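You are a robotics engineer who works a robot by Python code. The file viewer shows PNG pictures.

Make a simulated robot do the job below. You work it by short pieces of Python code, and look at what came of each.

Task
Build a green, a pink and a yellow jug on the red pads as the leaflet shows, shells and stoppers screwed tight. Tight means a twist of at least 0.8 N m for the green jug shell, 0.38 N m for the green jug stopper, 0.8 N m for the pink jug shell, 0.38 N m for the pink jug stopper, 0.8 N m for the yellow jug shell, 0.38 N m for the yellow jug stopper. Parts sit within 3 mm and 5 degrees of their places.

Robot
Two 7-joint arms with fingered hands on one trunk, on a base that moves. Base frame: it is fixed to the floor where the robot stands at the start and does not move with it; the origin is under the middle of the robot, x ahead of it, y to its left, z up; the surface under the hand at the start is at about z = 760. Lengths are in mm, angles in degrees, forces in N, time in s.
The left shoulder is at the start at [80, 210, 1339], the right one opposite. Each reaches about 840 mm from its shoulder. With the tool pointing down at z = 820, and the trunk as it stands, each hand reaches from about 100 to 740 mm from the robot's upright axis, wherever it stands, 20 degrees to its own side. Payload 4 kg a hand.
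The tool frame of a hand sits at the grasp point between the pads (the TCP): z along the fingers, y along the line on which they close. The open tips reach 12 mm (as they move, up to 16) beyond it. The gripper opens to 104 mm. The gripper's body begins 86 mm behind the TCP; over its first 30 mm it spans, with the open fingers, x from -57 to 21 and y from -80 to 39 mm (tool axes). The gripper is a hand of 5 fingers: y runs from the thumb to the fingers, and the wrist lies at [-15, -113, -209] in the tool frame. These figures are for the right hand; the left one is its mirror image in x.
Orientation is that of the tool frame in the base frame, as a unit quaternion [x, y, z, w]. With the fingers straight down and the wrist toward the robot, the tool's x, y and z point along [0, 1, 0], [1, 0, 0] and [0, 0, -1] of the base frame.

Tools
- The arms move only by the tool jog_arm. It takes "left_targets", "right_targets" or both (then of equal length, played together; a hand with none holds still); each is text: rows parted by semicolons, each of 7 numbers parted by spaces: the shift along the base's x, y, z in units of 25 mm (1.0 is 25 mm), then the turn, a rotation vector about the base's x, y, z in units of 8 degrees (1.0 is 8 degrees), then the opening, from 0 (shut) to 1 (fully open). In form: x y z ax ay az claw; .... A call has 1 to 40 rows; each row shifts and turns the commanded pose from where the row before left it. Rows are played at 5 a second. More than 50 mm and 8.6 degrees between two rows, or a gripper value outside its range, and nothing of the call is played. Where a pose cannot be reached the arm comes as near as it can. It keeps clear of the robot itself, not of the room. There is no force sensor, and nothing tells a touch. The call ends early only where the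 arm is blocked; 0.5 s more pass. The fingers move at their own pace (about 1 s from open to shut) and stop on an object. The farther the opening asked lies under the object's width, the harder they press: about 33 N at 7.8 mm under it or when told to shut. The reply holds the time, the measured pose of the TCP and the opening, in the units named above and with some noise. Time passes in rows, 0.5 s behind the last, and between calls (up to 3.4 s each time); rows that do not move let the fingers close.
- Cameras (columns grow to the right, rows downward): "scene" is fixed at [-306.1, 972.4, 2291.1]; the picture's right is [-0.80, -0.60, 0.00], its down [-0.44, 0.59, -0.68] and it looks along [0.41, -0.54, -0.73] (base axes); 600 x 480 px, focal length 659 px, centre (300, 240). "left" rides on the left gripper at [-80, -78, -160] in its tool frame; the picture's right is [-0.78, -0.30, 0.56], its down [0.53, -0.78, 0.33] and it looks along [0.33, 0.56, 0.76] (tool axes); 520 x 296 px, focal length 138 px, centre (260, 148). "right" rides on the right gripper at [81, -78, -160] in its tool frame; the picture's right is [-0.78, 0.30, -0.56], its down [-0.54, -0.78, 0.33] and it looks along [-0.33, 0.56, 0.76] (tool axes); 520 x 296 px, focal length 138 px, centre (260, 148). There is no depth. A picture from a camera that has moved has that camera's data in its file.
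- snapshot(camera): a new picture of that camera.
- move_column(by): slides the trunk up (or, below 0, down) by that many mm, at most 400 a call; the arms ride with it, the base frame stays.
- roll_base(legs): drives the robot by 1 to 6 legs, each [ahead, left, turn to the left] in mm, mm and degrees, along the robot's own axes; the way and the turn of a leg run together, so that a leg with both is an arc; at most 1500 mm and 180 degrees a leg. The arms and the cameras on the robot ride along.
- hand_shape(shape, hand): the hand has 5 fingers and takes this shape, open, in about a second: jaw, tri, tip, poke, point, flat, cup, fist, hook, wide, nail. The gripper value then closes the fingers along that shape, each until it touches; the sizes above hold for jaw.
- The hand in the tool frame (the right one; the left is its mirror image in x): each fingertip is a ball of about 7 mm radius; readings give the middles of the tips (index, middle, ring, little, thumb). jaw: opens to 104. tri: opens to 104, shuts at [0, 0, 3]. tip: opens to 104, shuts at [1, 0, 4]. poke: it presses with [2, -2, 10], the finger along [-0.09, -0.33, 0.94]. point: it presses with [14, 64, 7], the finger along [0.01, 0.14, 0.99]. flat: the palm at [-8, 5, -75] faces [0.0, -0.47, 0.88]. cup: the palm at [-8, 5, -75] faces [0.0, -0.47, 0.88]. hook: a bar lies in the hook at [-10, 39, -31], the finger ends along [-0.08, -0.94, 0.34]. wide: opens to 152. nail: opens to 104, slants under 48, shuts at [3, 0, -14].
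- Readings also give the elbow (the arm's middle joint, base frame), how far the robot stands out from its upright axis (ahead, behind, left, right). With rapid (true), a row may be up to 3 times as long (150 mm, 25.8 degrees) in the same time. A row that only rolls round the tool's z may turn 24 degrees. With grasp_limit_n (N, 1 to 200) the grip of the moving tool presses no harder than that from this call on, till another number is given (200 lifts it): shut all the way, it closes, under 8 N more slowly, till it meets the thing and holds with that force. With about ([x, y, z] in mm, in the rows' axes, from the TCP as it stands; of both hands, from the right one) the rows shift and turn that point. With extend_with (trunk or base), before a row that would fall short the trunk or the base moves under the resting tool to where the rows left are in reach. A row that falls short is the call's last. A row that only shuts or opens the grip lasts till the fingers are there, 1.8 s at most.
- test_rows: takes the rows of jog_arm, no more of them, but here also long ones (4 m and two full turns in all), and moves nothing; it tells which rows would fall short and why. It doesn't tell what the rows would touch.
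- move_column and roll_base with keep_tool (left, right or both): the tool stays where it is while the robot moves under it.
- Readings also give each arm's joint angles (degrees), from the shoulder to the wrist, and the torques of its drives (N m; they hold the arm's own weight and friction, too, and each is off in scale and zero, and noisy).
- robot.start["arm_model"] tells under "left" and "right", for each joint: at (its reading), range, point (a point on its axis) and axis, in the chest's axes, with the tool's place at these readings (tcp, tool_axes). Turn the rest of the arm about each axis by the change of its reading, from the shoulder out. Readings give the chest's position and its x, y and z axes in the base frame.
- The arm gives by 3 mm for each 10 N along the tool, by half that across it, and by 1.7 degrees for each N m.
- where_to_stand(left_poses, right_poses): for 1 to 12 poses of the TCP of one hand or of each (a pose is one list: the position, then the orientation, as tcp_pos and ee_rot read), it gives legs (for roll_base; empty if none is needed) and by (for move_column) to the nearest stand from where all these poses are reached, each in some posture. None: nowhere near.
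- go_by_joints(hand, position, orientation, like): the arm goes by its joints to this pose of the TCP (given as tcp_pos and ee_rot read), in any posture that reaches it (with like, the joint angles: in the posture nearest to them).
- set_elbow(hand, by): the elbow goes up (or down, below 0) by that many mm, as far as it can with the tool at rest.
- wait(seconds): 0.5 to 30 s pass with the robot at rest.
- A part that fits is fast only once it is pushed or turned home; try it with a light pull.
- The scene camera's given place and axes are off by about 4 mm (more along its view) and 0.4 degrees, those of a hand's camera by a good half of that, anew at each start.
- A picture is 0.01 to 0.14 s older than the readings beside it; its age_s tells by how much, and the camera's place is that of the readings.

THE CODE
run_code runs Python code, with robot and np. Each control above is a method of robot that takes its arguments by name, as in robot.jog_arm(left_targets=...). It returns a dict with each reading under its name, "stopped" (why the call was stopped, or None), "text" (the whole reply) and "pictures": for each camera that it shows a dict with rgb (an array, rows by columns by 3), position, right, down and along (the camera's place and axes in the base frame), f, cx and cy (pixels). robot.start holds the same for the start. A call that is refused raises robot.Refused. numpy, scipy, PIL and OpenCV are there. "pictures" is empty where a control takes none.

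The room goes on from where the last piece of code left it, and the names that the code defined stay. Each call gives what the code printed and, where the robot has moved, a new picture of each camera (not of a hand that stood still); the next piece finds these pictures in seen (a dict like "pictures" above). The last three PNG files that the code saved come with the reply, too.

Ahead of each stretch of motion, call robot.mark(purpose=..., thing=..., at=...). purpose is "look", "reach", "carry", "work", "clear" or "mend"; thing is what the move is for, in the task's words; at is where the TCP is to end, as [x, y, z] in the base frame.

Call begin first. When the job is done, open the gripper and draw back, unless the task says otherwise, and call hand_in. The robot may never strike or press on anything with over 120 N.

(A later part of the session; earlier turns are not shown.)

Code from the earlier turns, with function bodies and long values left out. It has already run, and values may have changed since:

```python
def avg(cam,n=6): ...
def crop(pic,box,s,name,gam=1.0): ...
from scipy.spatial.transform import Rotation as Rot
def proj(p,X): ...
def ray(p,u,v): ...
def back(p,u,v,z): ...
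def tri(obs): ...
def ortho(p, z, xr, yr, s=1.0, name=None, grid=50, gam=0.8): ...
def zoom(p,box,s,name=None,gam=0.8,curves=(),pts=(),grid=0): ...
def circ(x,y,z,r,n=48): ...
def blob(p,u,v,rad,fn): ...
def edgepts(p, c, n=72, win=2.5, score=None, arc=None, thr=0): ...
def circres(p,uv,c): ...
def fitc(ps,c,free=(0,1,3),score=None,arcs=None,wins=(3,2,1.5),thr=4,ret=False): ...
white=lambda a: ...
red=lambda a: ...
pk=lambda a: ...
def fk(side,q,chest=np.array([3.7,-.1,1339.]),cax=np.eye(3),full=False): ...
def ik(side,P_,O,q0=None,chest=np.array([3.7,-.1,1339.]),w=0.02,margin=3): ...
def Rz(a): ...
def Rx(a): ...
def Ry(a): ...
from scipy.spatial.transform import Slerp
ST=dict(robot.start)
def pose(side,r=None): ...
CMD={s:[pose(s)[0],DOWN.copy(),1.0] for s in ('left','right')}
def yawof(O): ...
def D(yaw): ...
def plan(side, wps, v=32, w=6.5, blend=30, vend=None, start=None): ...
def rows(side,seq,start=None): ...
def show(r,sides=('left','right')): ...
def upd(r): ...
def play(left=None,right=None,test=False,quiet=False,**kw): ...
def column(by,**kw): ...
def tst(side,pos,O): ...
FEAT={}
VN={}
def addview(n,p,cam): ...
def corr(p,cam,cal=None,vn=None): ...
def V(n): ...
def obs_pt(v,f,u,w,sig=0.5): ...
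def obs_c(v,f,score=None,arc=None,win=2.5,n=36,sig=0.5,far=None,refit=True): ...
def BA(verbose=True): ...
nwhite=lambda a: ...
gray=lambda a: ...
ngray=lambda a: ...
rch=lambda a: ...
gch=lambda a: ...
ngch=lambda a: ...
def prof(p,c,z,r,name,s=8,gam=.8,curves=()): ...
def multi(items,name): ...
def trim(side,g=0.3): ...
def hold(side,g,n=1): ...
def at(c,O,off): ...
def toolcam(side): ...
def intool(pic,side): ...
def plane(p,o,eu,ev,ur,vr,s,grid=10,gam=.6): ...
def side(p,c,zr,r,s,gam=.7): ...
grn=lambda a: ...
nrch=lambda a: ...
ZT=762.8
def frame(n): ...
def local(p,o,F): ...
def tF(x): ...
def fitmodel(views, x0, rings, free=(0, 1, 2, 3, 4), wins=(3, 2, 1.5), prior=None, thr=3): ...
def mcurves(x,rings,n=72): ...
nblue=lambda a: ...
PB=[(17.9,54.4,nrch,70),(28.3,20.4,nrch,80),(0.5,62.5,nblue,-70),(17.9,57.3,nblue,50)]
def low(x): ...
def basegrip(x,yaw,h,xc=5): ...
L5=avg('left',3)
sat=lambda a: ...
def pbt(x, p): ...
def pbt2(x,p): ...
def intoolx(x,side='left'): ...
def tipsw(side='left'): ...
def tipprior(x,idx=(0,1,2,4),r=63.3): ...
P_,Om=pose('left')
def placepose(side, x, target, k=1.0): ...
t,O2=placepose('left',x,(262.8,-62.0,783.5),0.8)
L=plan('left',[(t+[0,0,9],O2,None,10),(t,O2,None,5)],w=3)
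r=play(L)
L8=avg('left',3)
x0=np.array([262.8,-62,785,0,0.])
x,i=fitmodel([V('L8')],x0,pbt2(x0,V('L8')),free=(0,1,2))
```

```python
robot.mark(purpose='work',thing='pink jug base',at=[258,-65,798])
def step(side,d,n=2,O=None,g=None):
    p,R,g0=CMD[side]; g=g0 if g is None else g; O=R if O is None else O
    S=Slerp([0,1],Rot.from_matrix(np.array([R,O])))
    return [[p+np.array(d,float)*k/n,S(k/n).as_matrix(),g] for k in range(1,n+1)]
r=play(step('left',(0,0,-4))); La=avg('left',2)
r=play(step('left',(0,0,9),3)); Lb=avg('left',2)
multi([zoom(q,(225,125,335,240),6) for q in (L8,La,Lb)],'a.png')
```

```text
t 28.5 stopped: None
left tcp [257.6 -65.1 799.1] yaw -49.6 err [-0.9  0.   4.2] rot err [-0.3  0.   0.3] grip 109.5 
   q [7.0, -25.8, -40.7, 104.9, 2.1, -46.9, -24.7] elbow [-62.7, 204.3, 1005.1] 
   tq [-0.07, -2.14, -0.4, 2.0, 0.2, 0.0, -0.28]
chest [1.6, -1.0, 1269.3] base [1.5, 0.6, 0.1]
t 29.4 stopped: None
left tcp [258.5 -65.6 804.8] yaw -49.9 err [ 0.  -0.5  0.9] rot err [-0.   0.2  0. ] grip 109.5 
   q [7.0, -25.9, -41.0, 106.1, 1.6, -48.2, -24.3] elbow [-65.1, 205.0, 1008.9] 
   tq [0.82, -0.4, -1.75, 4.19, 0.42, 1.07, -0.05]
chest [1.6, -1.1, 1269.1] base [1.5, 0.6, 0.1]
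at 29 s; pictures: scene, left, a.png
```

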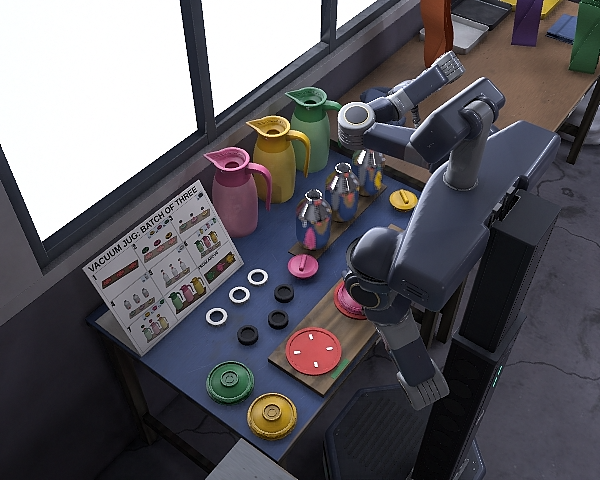

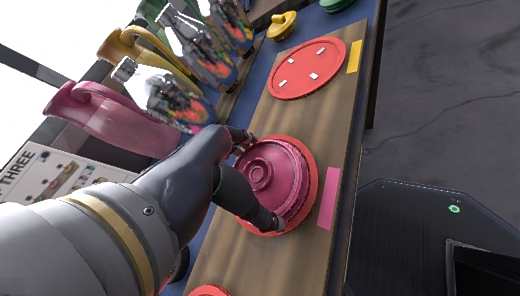

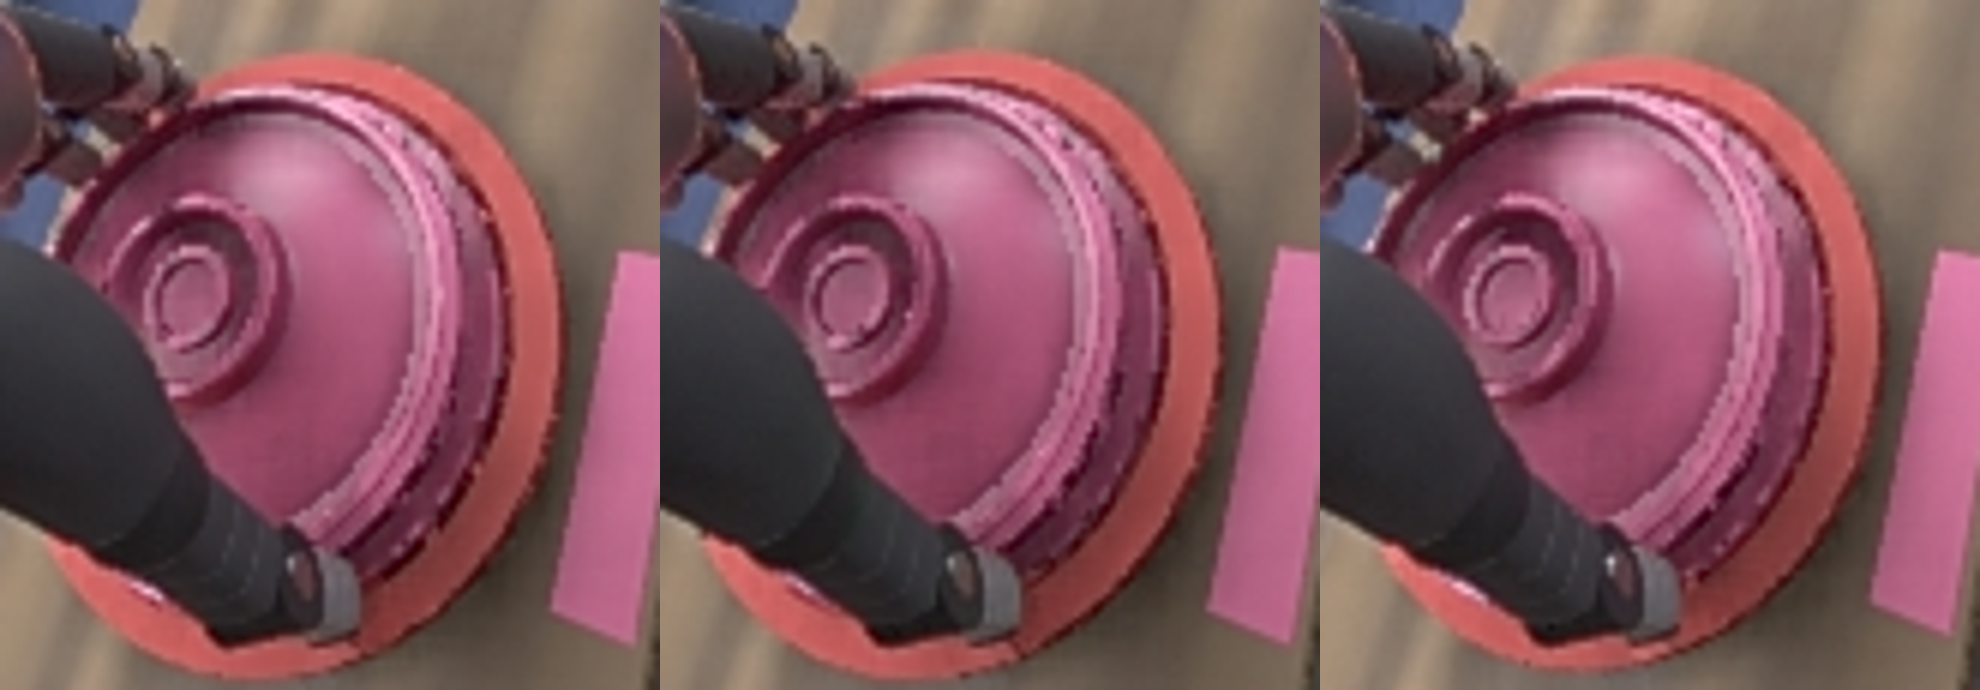

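```python
def turn(side,c,ang,dz=0,n=None,g=None,stepdeg=6):
    p,R,g0=CMD[side]; g=g0 if g is None else g; c=np.array([c[0],c[1],0.]); n=n or max(1,int(np.ceil(abs(ang)/stepdeg)))
    return [[c+Rz(ang*k/n)@(p-c)+[0,0,dz*k/n],Rz(ang*k/n)@R,g] for k in range(1,n+1)]
s1=step('left',(0,0,-10),3); keep=CMD['left']; CMD['left']=s1[-1]; s2=turn('left',(262.8,-62.5),-16,n=4); CMD['left']=keep
r=play(s1+s2); Lc=avg('left',2); print(r['left_fingertips'])
# leaflet, rectified
lo=np.array([623,447.5,768.]); eu=np.array([-0.003,-1,0]); ev=np.array([141,0,262.]); ev/=np.linalg.norm(ev)
plane(V('L1'),lo,eu,ev,(0,425),(0,300),4,grid=500,gam=.7).save('a.png')
plane(V('S4'),lo,eu,ev,(0,425),(0,300),4,grid=500,gam=.7).save('b.png')
multi([zoom(q,(225,125,335,240),6) for q in (La,Lc)],'c.png')
```

```text
t 31.3 stopped: None
left tcp [258.8 -64.4 798.5] yaw -65.3 err [ 0.9 -0.6  4.6] rot err [-0.6 -0.1  0.6] grip 110.3 
   q [0.6, -18.6, -33.4, 103.4, 18.6, -55.7, -42.3] elbow [-30.5, 221.5, 991.2] 
   tq [0.15, -0.6, -0.03, 1.54, -0.43, -0.71, -0.44]
chest [1.7, -1.2, 1269.2] base [1.5, 0.6, 0.1]
[[-5.9, 63.3, 1.9], [11.7, 62.7, 2.1], [27.8, 57.6, 0.3], [42.7, 52.9, -16.5], [0.1, -62.2, 0.4]]
at 31 s; pictures: scene, left, a.png, b.png, c.png
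```

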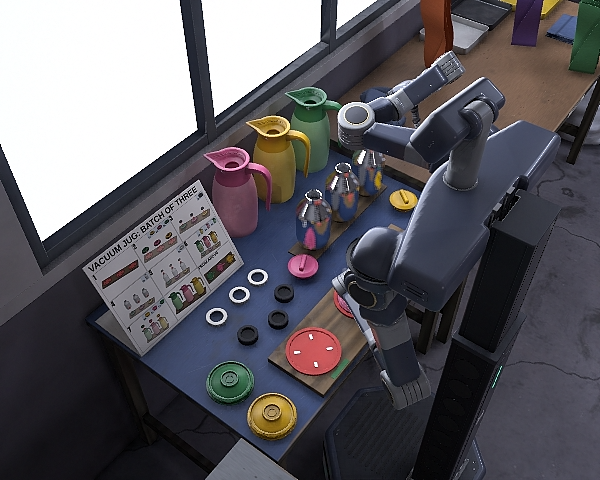

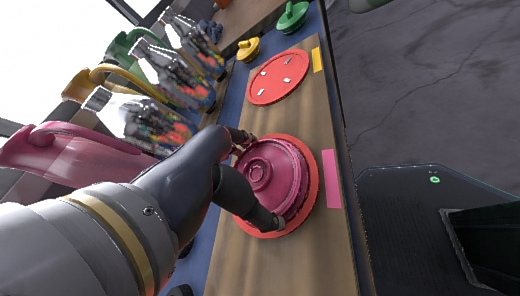

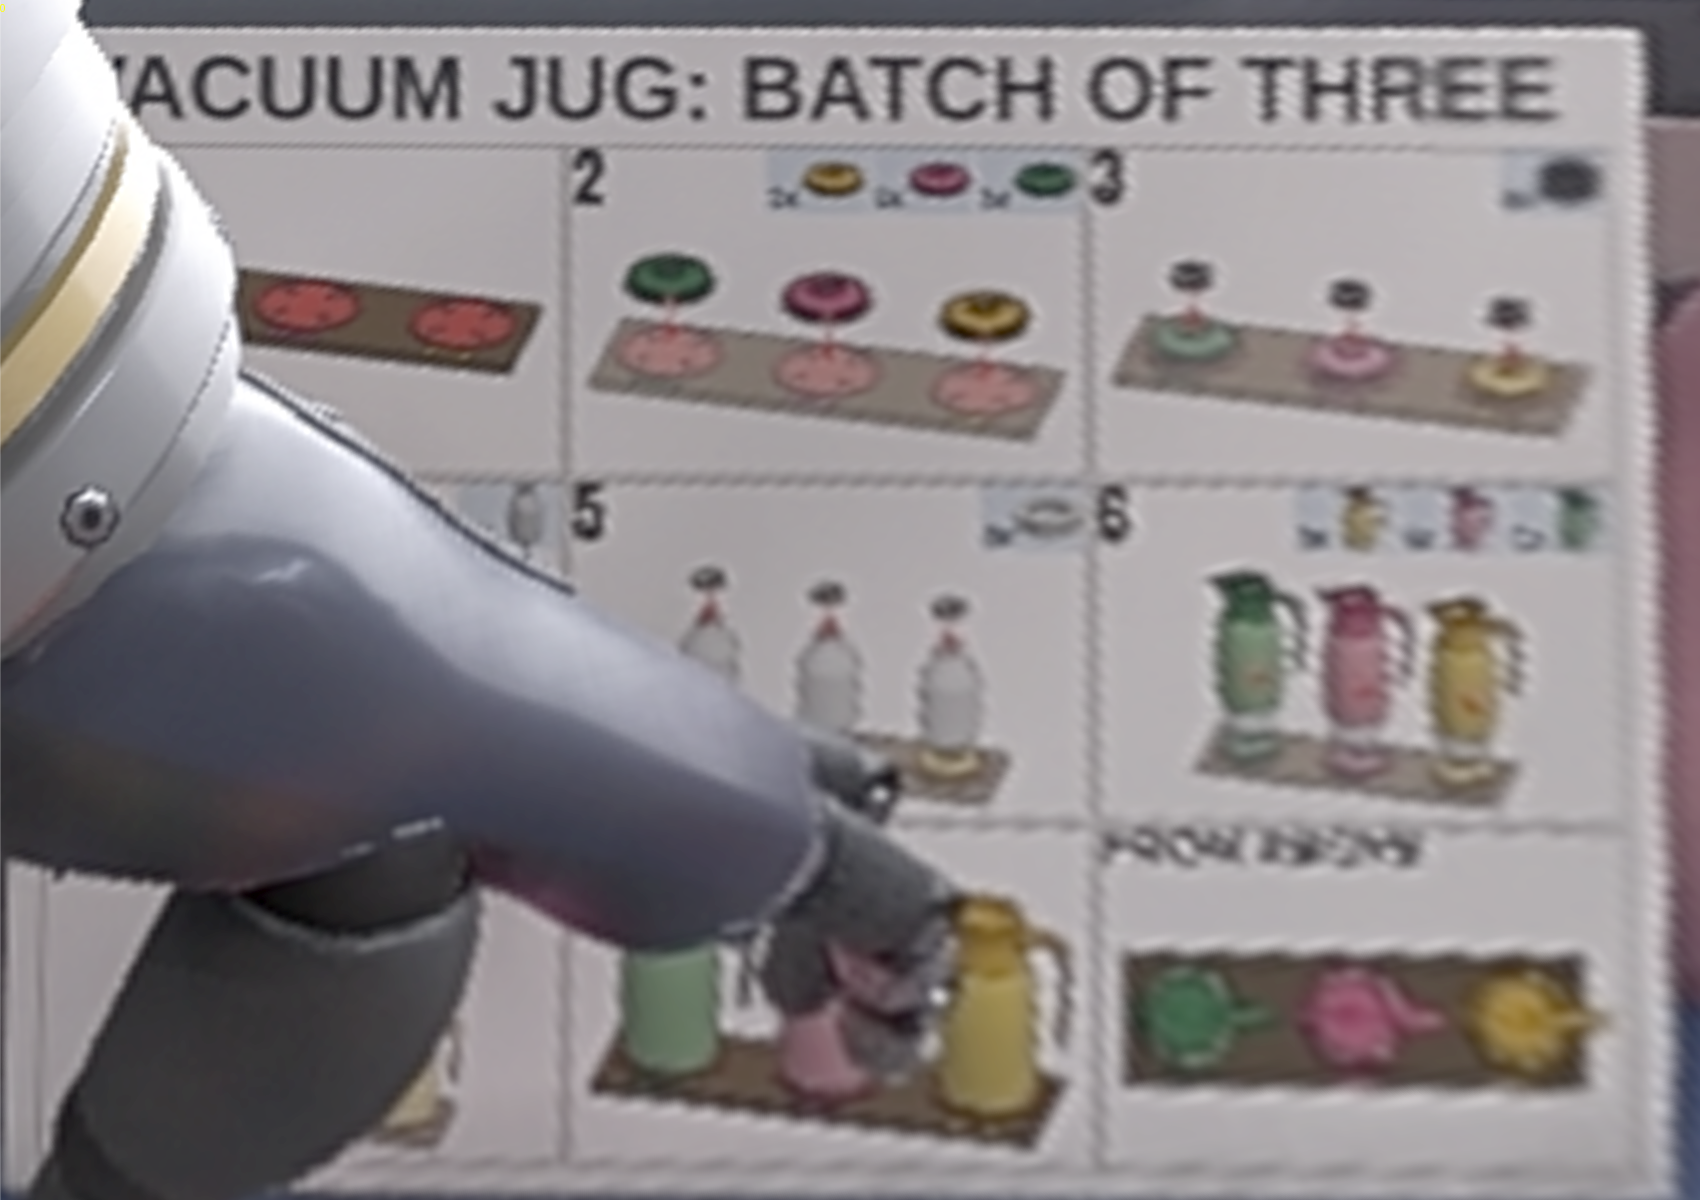

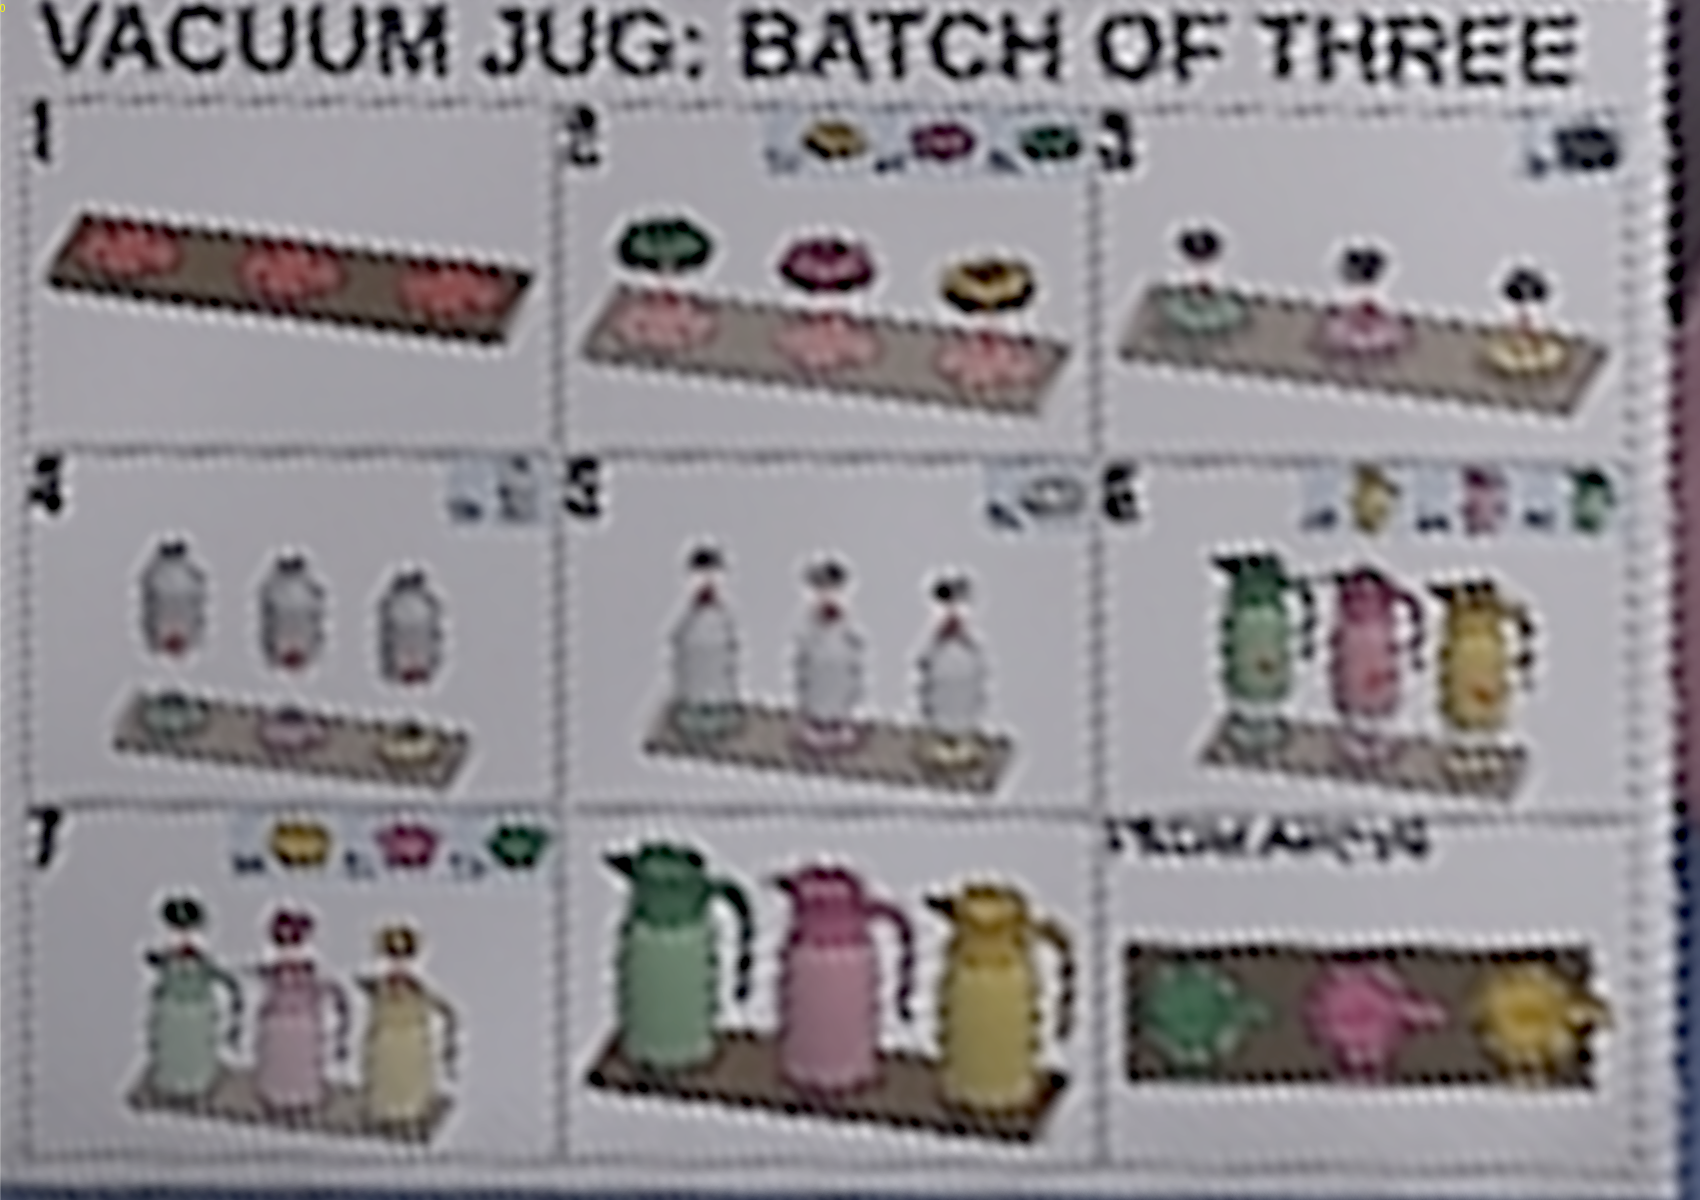

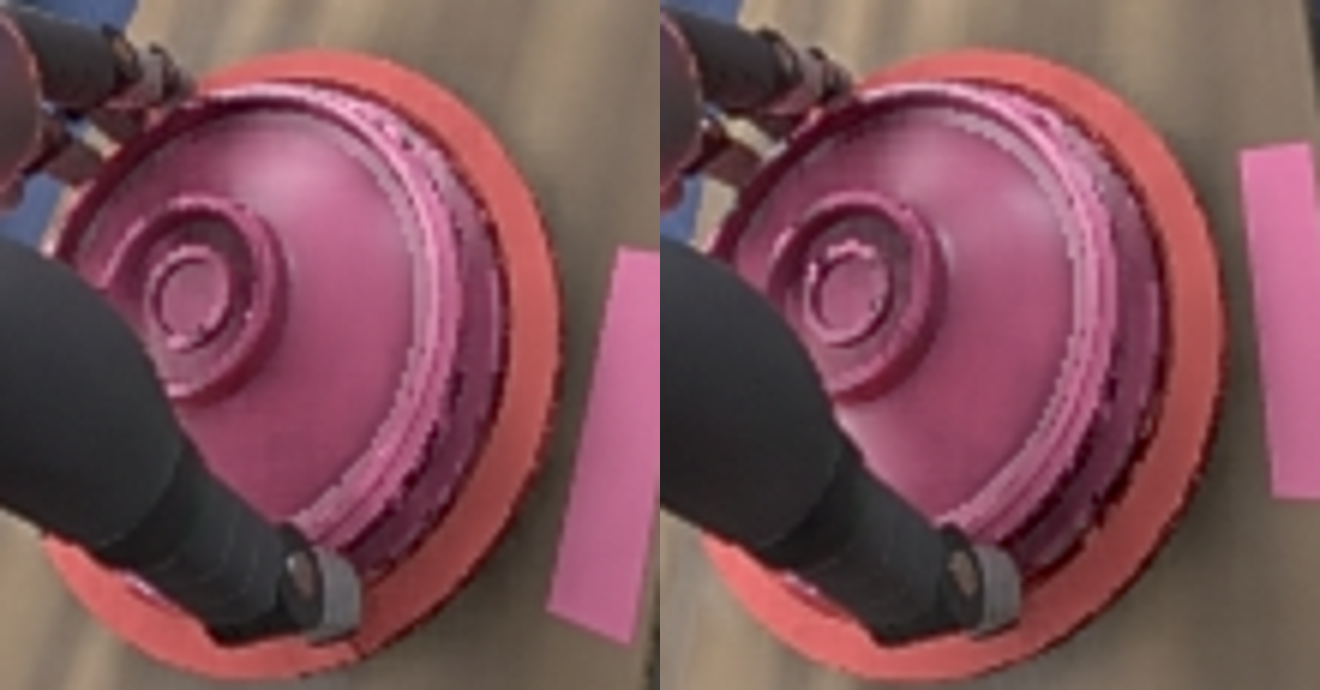

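```python
r=play(step('left',(0,0,-6),3)); Ld=avg('left',2); print(r['left_fingertips'])
addview('L9',Ld,'left'); addview('L8c',Lc,'left')
for v in ('L8c','L9'):
    obs_c(v,'pad1',rch,arc=(85,280),n=60,win=3); obs_c(v,'pad2',rch,n=60,win=3)
BA(False)
for v in ('L8','L8c','L9'):
    print(v,VN.get(v),fitmodel([V(v)],x0,pbt2(x0,V(v)),free=(0,1,2)))
multi([ortho(V(v),788,(180,300),(-140,-10),6,grid=10) for v in ('L8c','L9')],'c.png')
```

```text
t 32.1 stopped: None
left tcp [260.1 -65.1 797.2] yaw -65.3 err [ 2.2 -1.3  9.3] rot err [-0.5 -0.3  0.6] grip 110.4 
   q [0.6, -18.3, -33.5, 103.0, 18.5, -55.5, -42.1] elbow [-30.8, 220.4, 989.2] 
   tq [0.17, -2.01, 1.66, -1.9, -1.28, -1.01, -0.7]
chest [1.6, -0.8, 1268.8] base [1.5, 0.6, 0.1]
[[-5.9, 63.3, 1.9], [10.9, 63.3, 2.7], [28.1, 57.5, 0.2], [42.7, 52.9, -16.5], [0.8, -63.6, -1.2]]
L8 [-0.8  0.4 -0.  -0.1  0.  -0. ] (array([263.9, -63.5, 783.6,   0. ,   0. ]), (285, 0.73))
L8c [-0.6 -0.1 -0.4 -0.1  0.1  0. ] (array([263.5, -63.9, 784.2,   0. ,   0. ]), (279, 0.77))
L9 [-0.3 -0.  -0.4 -0.1  0.1 -0. ] (array([264.4, -64.6, 782.6,   0. ,   0. ]), (281, 0.84))
at 32 s; pictures: scene, c.png
```

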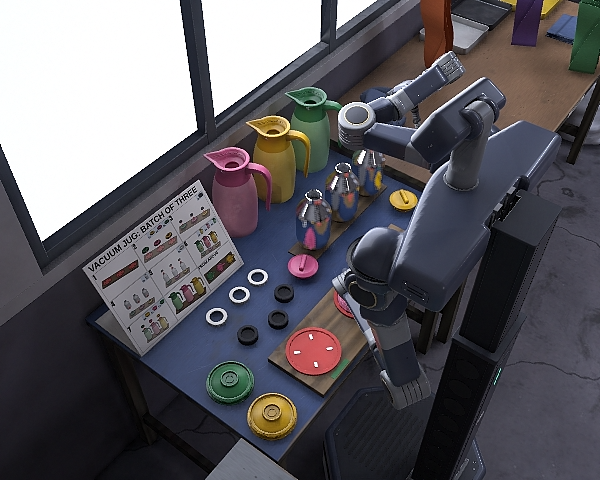

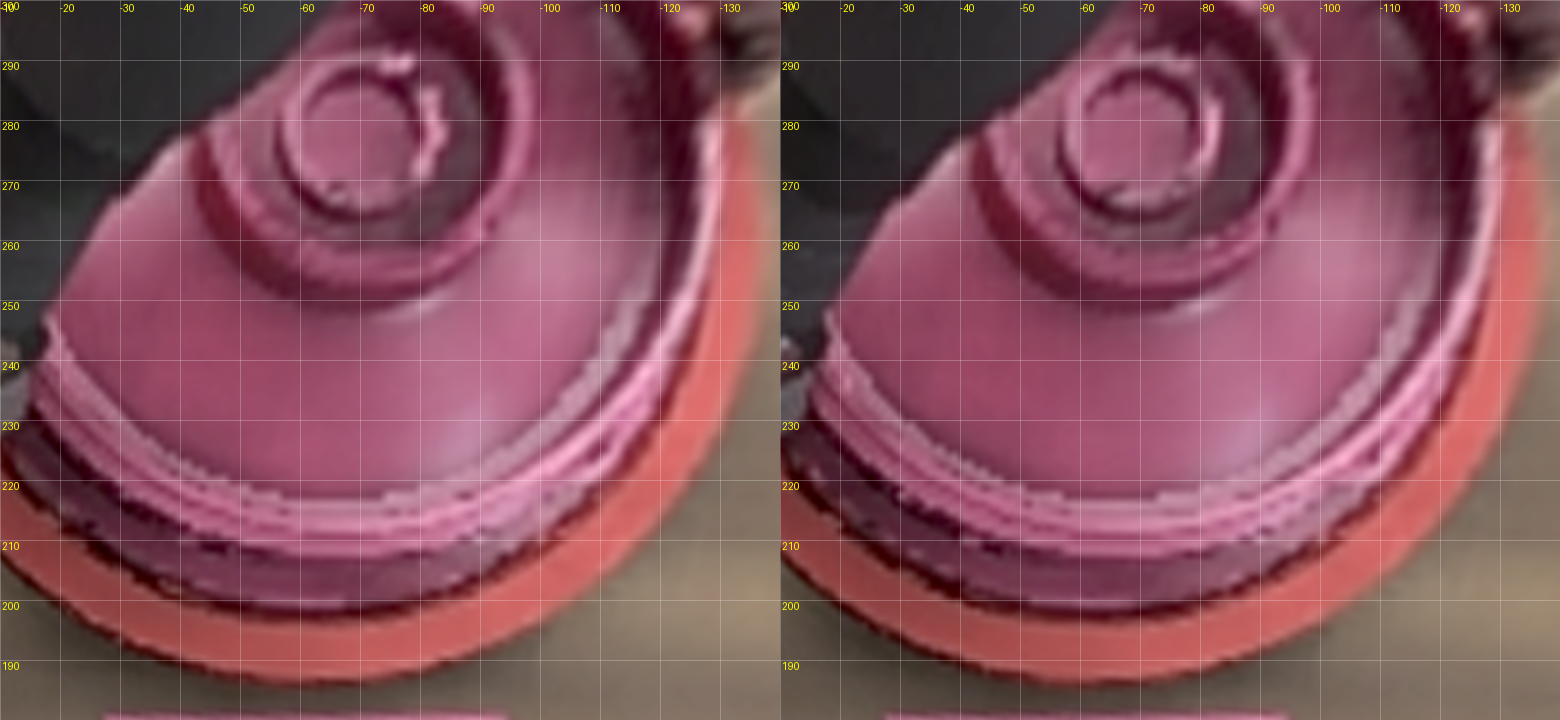

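```python
def chain(side,*parts):
    keep=CMD[side]; out=[]
    for f in parts:
        s=f(); out+=s; CMD[side]=s[-1]
    CMD[side]=keep; return out
robot.mark(purpose='clear',thing='pink jug base',at=[260,-64,850])
s=chain('left',lambda:step('left',(0,0,10),2),lambda:hold('left',0.88))
play(s,quiet=True)
robot.mark(purpose='reach',thing='green jug base',at=[381,361,776])
XG=np.r_[FEAT['gri'][:2],ZT,0,0]; print(XG)
g,O=basegrip(XG,-60,11.5,xc=5.5)
c=CMD['left'][0]
L=plan('left',[(c+[0,3,45],None,None,22),(g+[-15,-40,75],O,None),(g+[0,0,35],O,None,22)])
r=play(L)
L10=avg('left',3); addview('L10',L10,'left'); addview('S6',avg('scene',3),'scene')
GB=[(17.9,54.4,ngch,70),(28.3,20.4,ngch,80),(24.8,9,ngch,90),(10.9,49,lambda a:a[...,1]-a[...,0],-70)]
print(fitmodel([V('L10')],XG,GB,free=(0,1)))
XP=np.array([262.6,-63,783.5,0,0])
print(fitmodel([V('S6')],XP,PB,free=(0,1)))
multi([zoom(V('L10'),(225,125,335,240),8,curves=mcurves(XG,PB+GB[2:])),zoom(V('S6'),(320,255,400,330),12,curves=mcurves(XP,PB)+[circ(*FEAT['pad1'])])],'a.png')
```

```text
[384.3 363.8 762.8   0.    0. ]
t 38.9 stopped: None
left tcp [380.5 360.6 810.3] yaw -60.2 err [ 0.9 -0.5 -0.3] rot err [-0.2  0.1 -0.2] grip 133.8 
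   q [31.7, 17.0, 18.7, 78.1, 31.7, -105.7, -103.6] elbow [139.4, 240.9, 976.3] 
   tq [0.33, 6.78, 0.05, 3.56, 1.09, -0.3, -0.01]
chest [3.2, 0.8, 1268.8] base [1.5, 0.6, 0.1]
(array([384.5, 364.3, 762.8,   0. ,   0. ]), (160, 0.96))
(array([261.5, -59. , 783.5,   0. ,   0. ]), (72, 1.35))
at 39 s; pictures: scene, left, a.png
```

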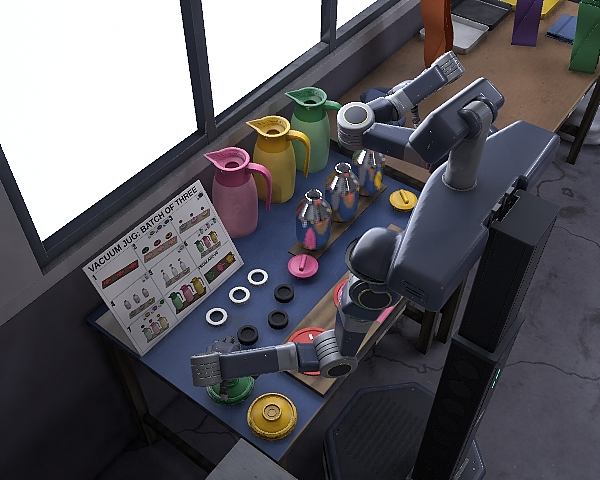

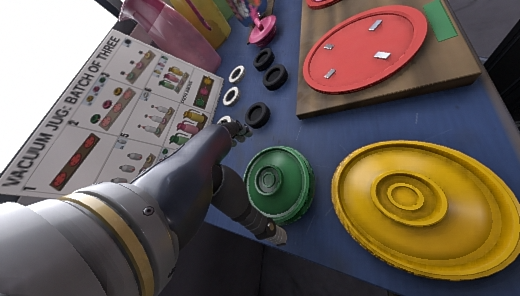

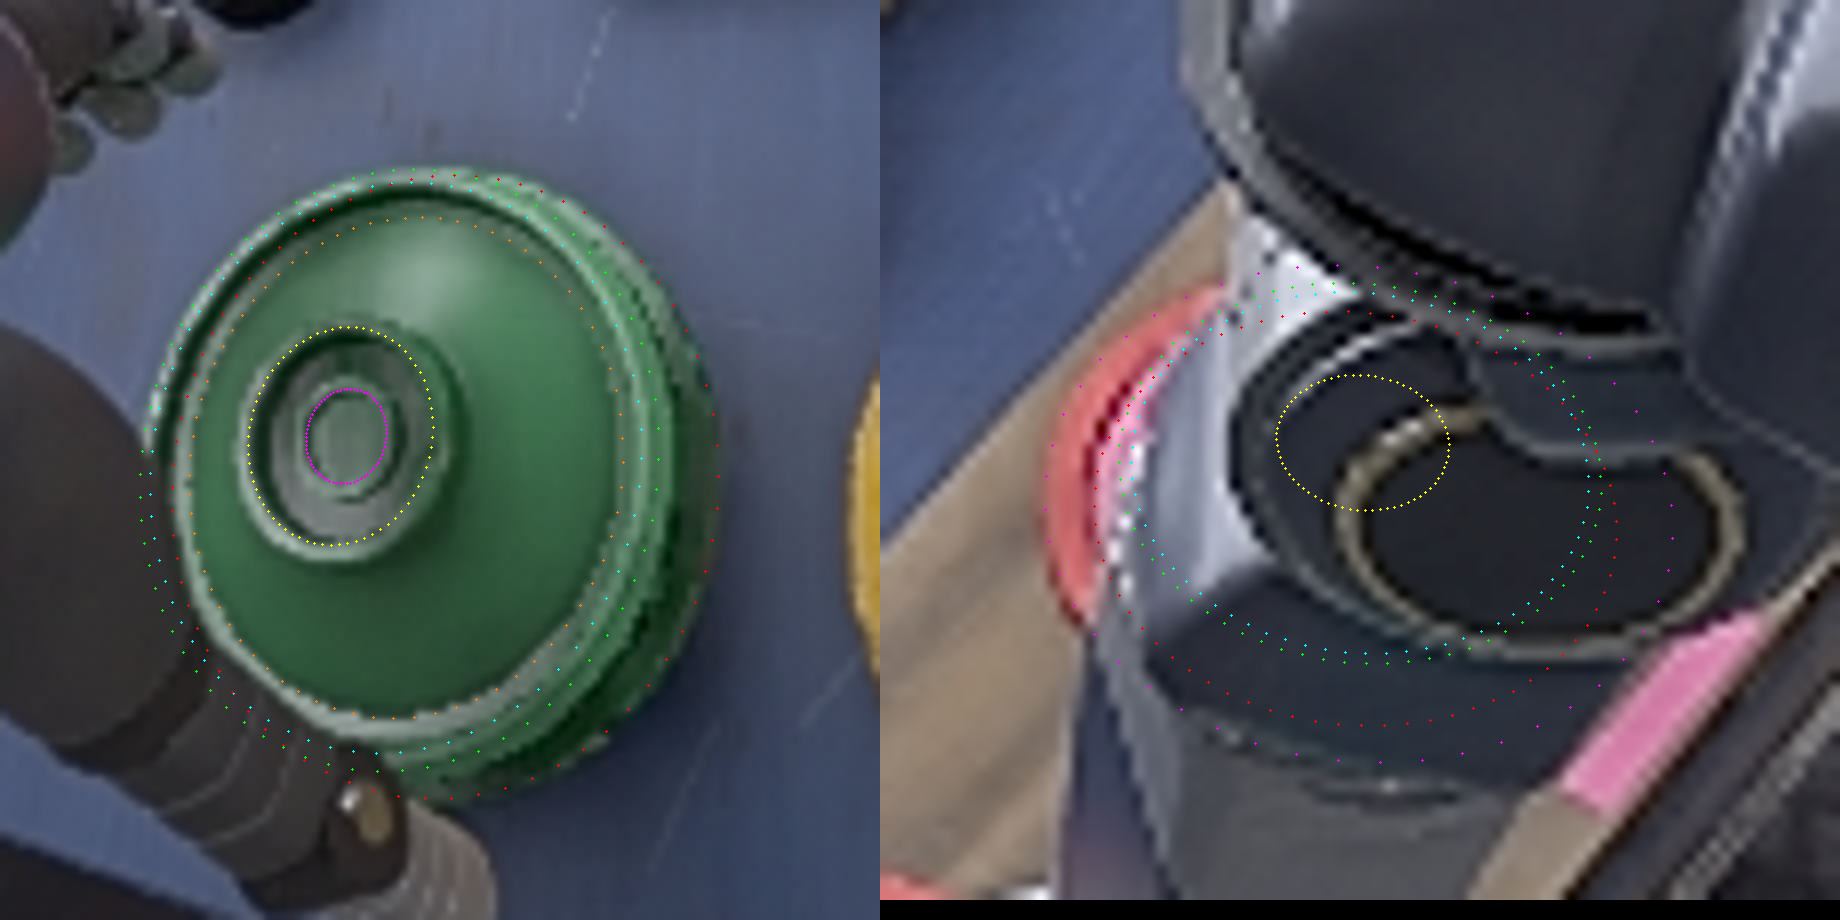

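```python
play(plan('left',[(g,O,0.88,14)]),quiet=True)
r=play(hold('left',0.55),grasp_limit_n=14); print(r['left_fingertips'])
L11=avg('left',2); addview('L11',L11,'left')
def gbt(x,p,ch=1):
    sc={1:(lambda a:a[...,1]-a[...,2]*.8,ngch,gch,lambda a:a[...,1]-a[...,0]),0:(nblue,nrch,rch,lambda a:a[...,0]-a[...,2])}[ch]
    m=pbt2(x,p); use=[sc[0],None,sc[1],sc[3],sc[1],sc[2],sc[1]]
    return [(a[0],a[1],u,a[3]) for a,u in zip(m,use) if u is not None]
x,i=fitmodel([V('L11')],XG,gbt(XG,V('L11')),free=(0,1)); print(x,i)
loc=(tipsw()-x[:3])@tF(x); print('tips r',np.hypot(loc[:,0],loc[:,1]),'h',loc[:,2])
multi([zoom(L5,(225,125,320,240),8,gam=.6),zoom(V('L11'),(225,125,320,240),8,gam=.6,curves=mcurves(x,PB))],'a.png')
```

```text
t 41.4 stopped: None
left tcp [379.5 360.8 776.6] yaw -60.0 err [-0.1 -0.3  1. ] rot err [-0.3 -0.   0. ] grip 110.2 
   q [32.1, 16.4, 18.6, 72.3, 31.2, -100.4, -107.1] elbow [142.4, 242.7, 975.2] 
   tq [0.61, 6.73, 0.48, 3.38, 0.58, 0.01, -0.11]
chest [2.9, 0.5, 1268.9] base [1.5, 0.6, 0.1]
[[-5.6, 61.9, 0.8], [10.9, 60.3, 2.9], [27.8, 56.8, 0.4], [43.8, 51.7, -16.3], [-1.0, -64.6, -1.4]]
[384.3 364.4 762.8   0.    0. ] (273, 0.77)
tips r [63.7 61.3 61.6 64.4 64.2] h [14.4 12.2 14.6 31.2 13.8]
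at 41 s; pictures: scene, left, a.png
```

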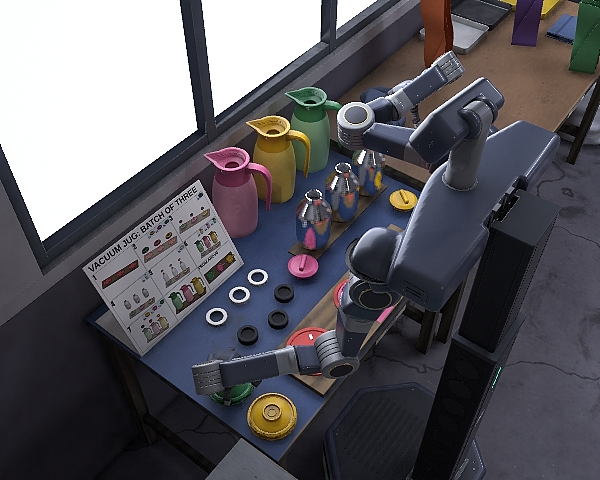

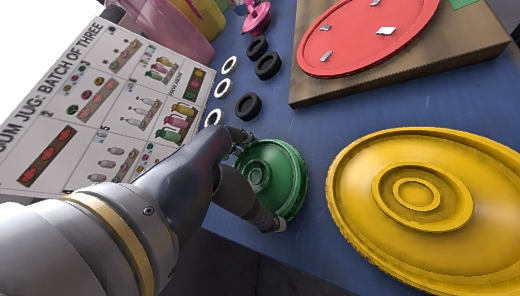

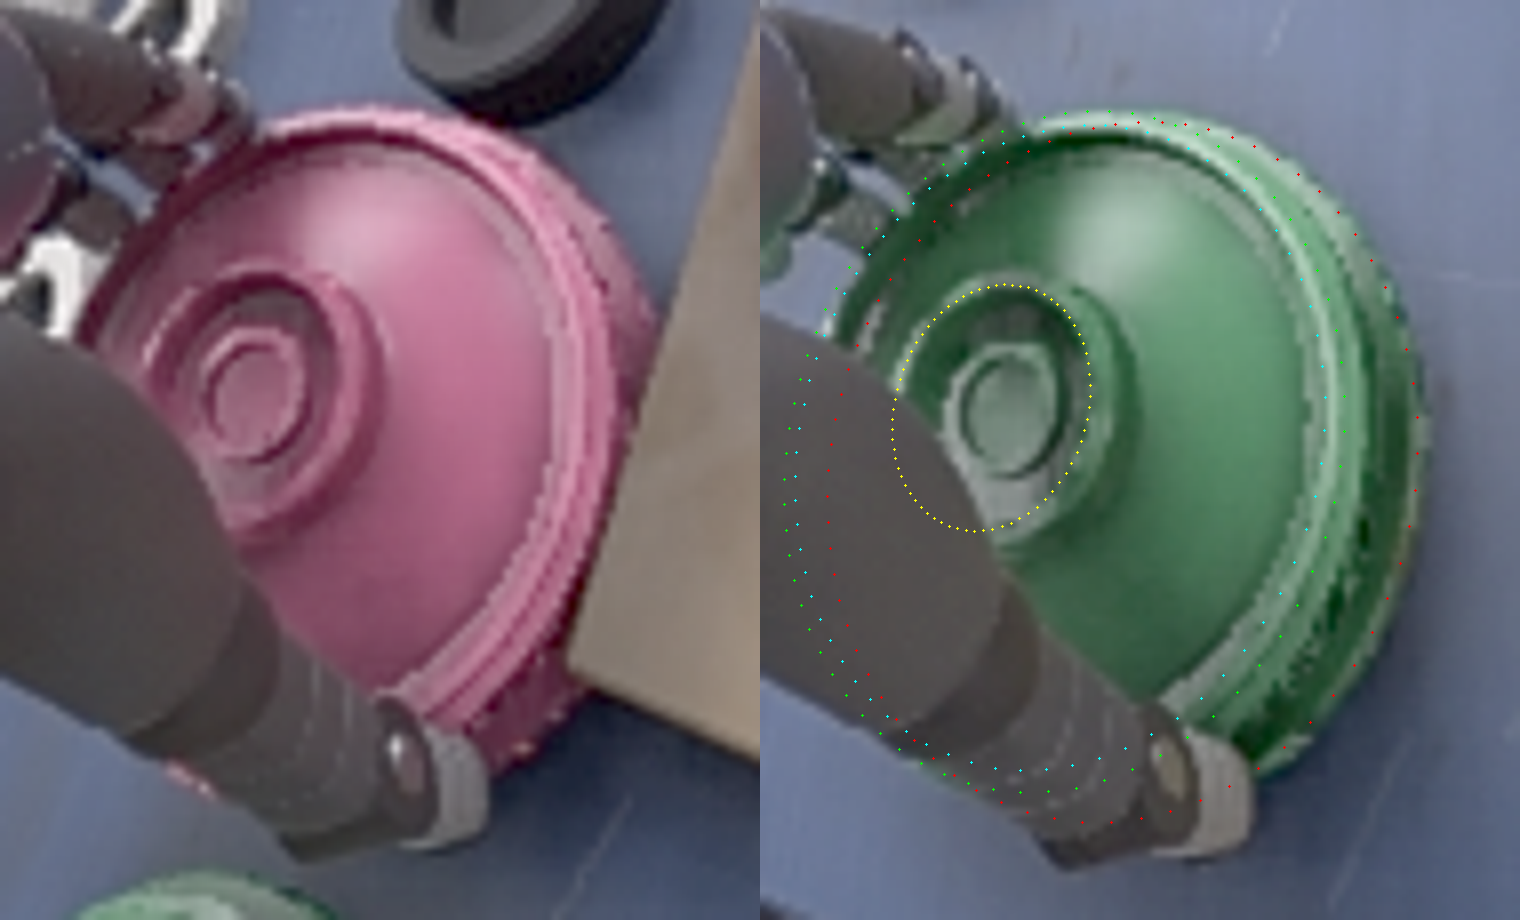

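```python
robot.mark(purpose='carry',thing='green jug base',at=[258,159,797])
off=x[:3]-pose('left')[0]; print(off)
t=np.r_[FEAT['pad0'][:2],783.5]-off
c=CMD['left'][0]
L=plan('left',[(c+[0,0,42],None,None,18),(t+[5,10,26],None,None,28),(t+[0,0,14],None,None,12)])
r=play(L); print(r['left_fingertips'])
def overpad(v,k,ch):
    addview(v,avg('left',2),'left')
    a=yawof(pose('left')[1])+60
    obs_c(v,'pad%d'%k,rch,arc=(a+100,a+250),n=50,win=3)
    if k<2: obs_c(v,'pad%d'%(k+1),rch,n=50,win=3,far=-80)
    BA(False)
    x0=np.r_[pose('left')[0]+off,0,0]
    x,i=fitmodel([V(v)],x0,gbt(x0,V(v),ch),prior=lambda x:np.r_[(x[2]-x0[2])/.3,x[3:]/1.0]); print(VN[v],'pad',FEAT['pad%d'%k],'part',x,i,'dead reckoning',x0)
    zoom(V(v),(215,115,345,245),8,'a.png',curves=mcurves(x,PB)+[circ(*FEAT['pad%d'%k])])
    return x
x=overpad('L12',0,1)
```

```text
[  4.8   3.6 -13.8]
t 45.2 stopped: None
left tcp [257.8 157.5 811.2] yaw -60.1 err [ 0.5 -0.7 -0.1] rot err [-0.2  0.2 -0.1] grip 108.8 
   q [20.8, -27.9, 1.8, 115.2, 38.9, -83.3, -85.7] elbow [-68.5, 153.1, 1013.9] 
   tq [0.7, 0.11, 0.48, 3.64, 1.18, 0.19, -0.15]
chest [3.1, -1.3, 1268.0] base [1.5, 0.6, 0.1]
[[-5.6, 61.9, 0.8], [10.9, 60.3, 2.9], [26.7, 56.0, 0.5], [43.8, 51.7, -16.3], [-0.1, -64.3, -1.7]]
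[ 0.2  0.2 -1.3 -0.   0.1  0. ] pad [262.  161.7 786.8  75. ] part [261.9 162.3 797.1   1.9   0.3] (249, 0.73) dead reckoning [262.6 161.1 797.4   0.    0. ]
at 45 s; pictures: scene, left, a.png
```

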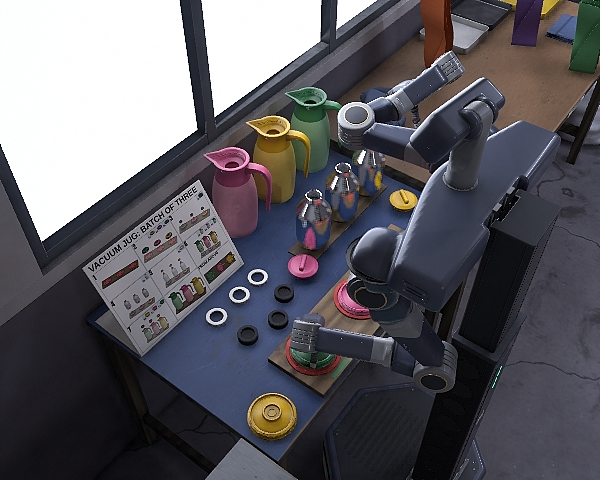

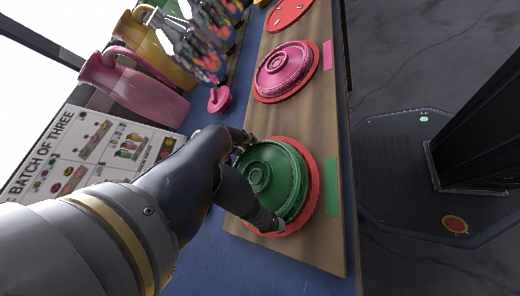

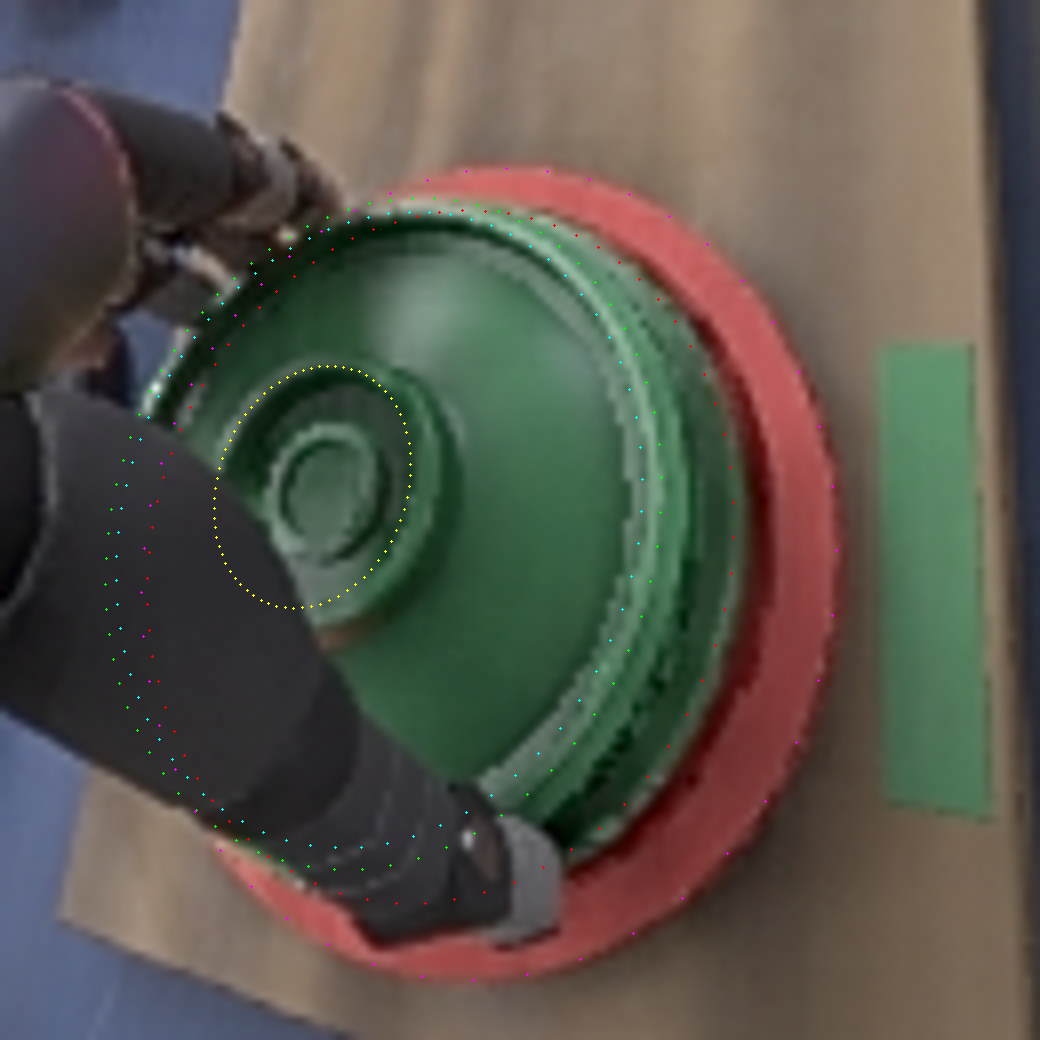

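```python
t,O2=placepose('left',x,np.r_[FEAT['pad0'][:2],780.5],0.6)
r=play(plan('left',[(t,O2,None,7)]))
addview('L13',avg('left',2),'left'); 
x0=np.r_[FEAT['pad0'][:2],783.5,0,0]
obs_c('L13','pad0',rch,arc=(90,260),n=50,win=3); obs_c('L13','pad1',rch,n=50,win=3,far=-80); BA(False)
print(fitmodel([V('L13')],x0,gbt(x0,V('L13')),free=(0,1,2)),FEAT['pad0'])
ortho(V('L13'),787,(175,350),(75,250),6,'a.png',grid=10)
```

```text
t 46.3 stopped: None
left tcp [257.8 159.  797.9] yaw -60.1 err [0.4 1.1 3.1] rot err [ 0.   0.1 -0.1] grip 108.9 
   q [20.9, -27.5, 2.4, 112.1, 40.3, -81.9, -87.8] elbow [-67.8, 156.5, 1011.1] 
   tq [-0.08, -0.97, 0.2, 1.44, 0.22, 0.47, -0.25]
chest [1.7, -0.1, 1267.8] base [1.5, 0.6, 0.1]
(array([263. , 161.6, 784. ,   0. ,   0. ]), (256, 0.78)) [261.9 161.7 786.7  75. ]
at 46 s; pictures: scene, left, a.png
```

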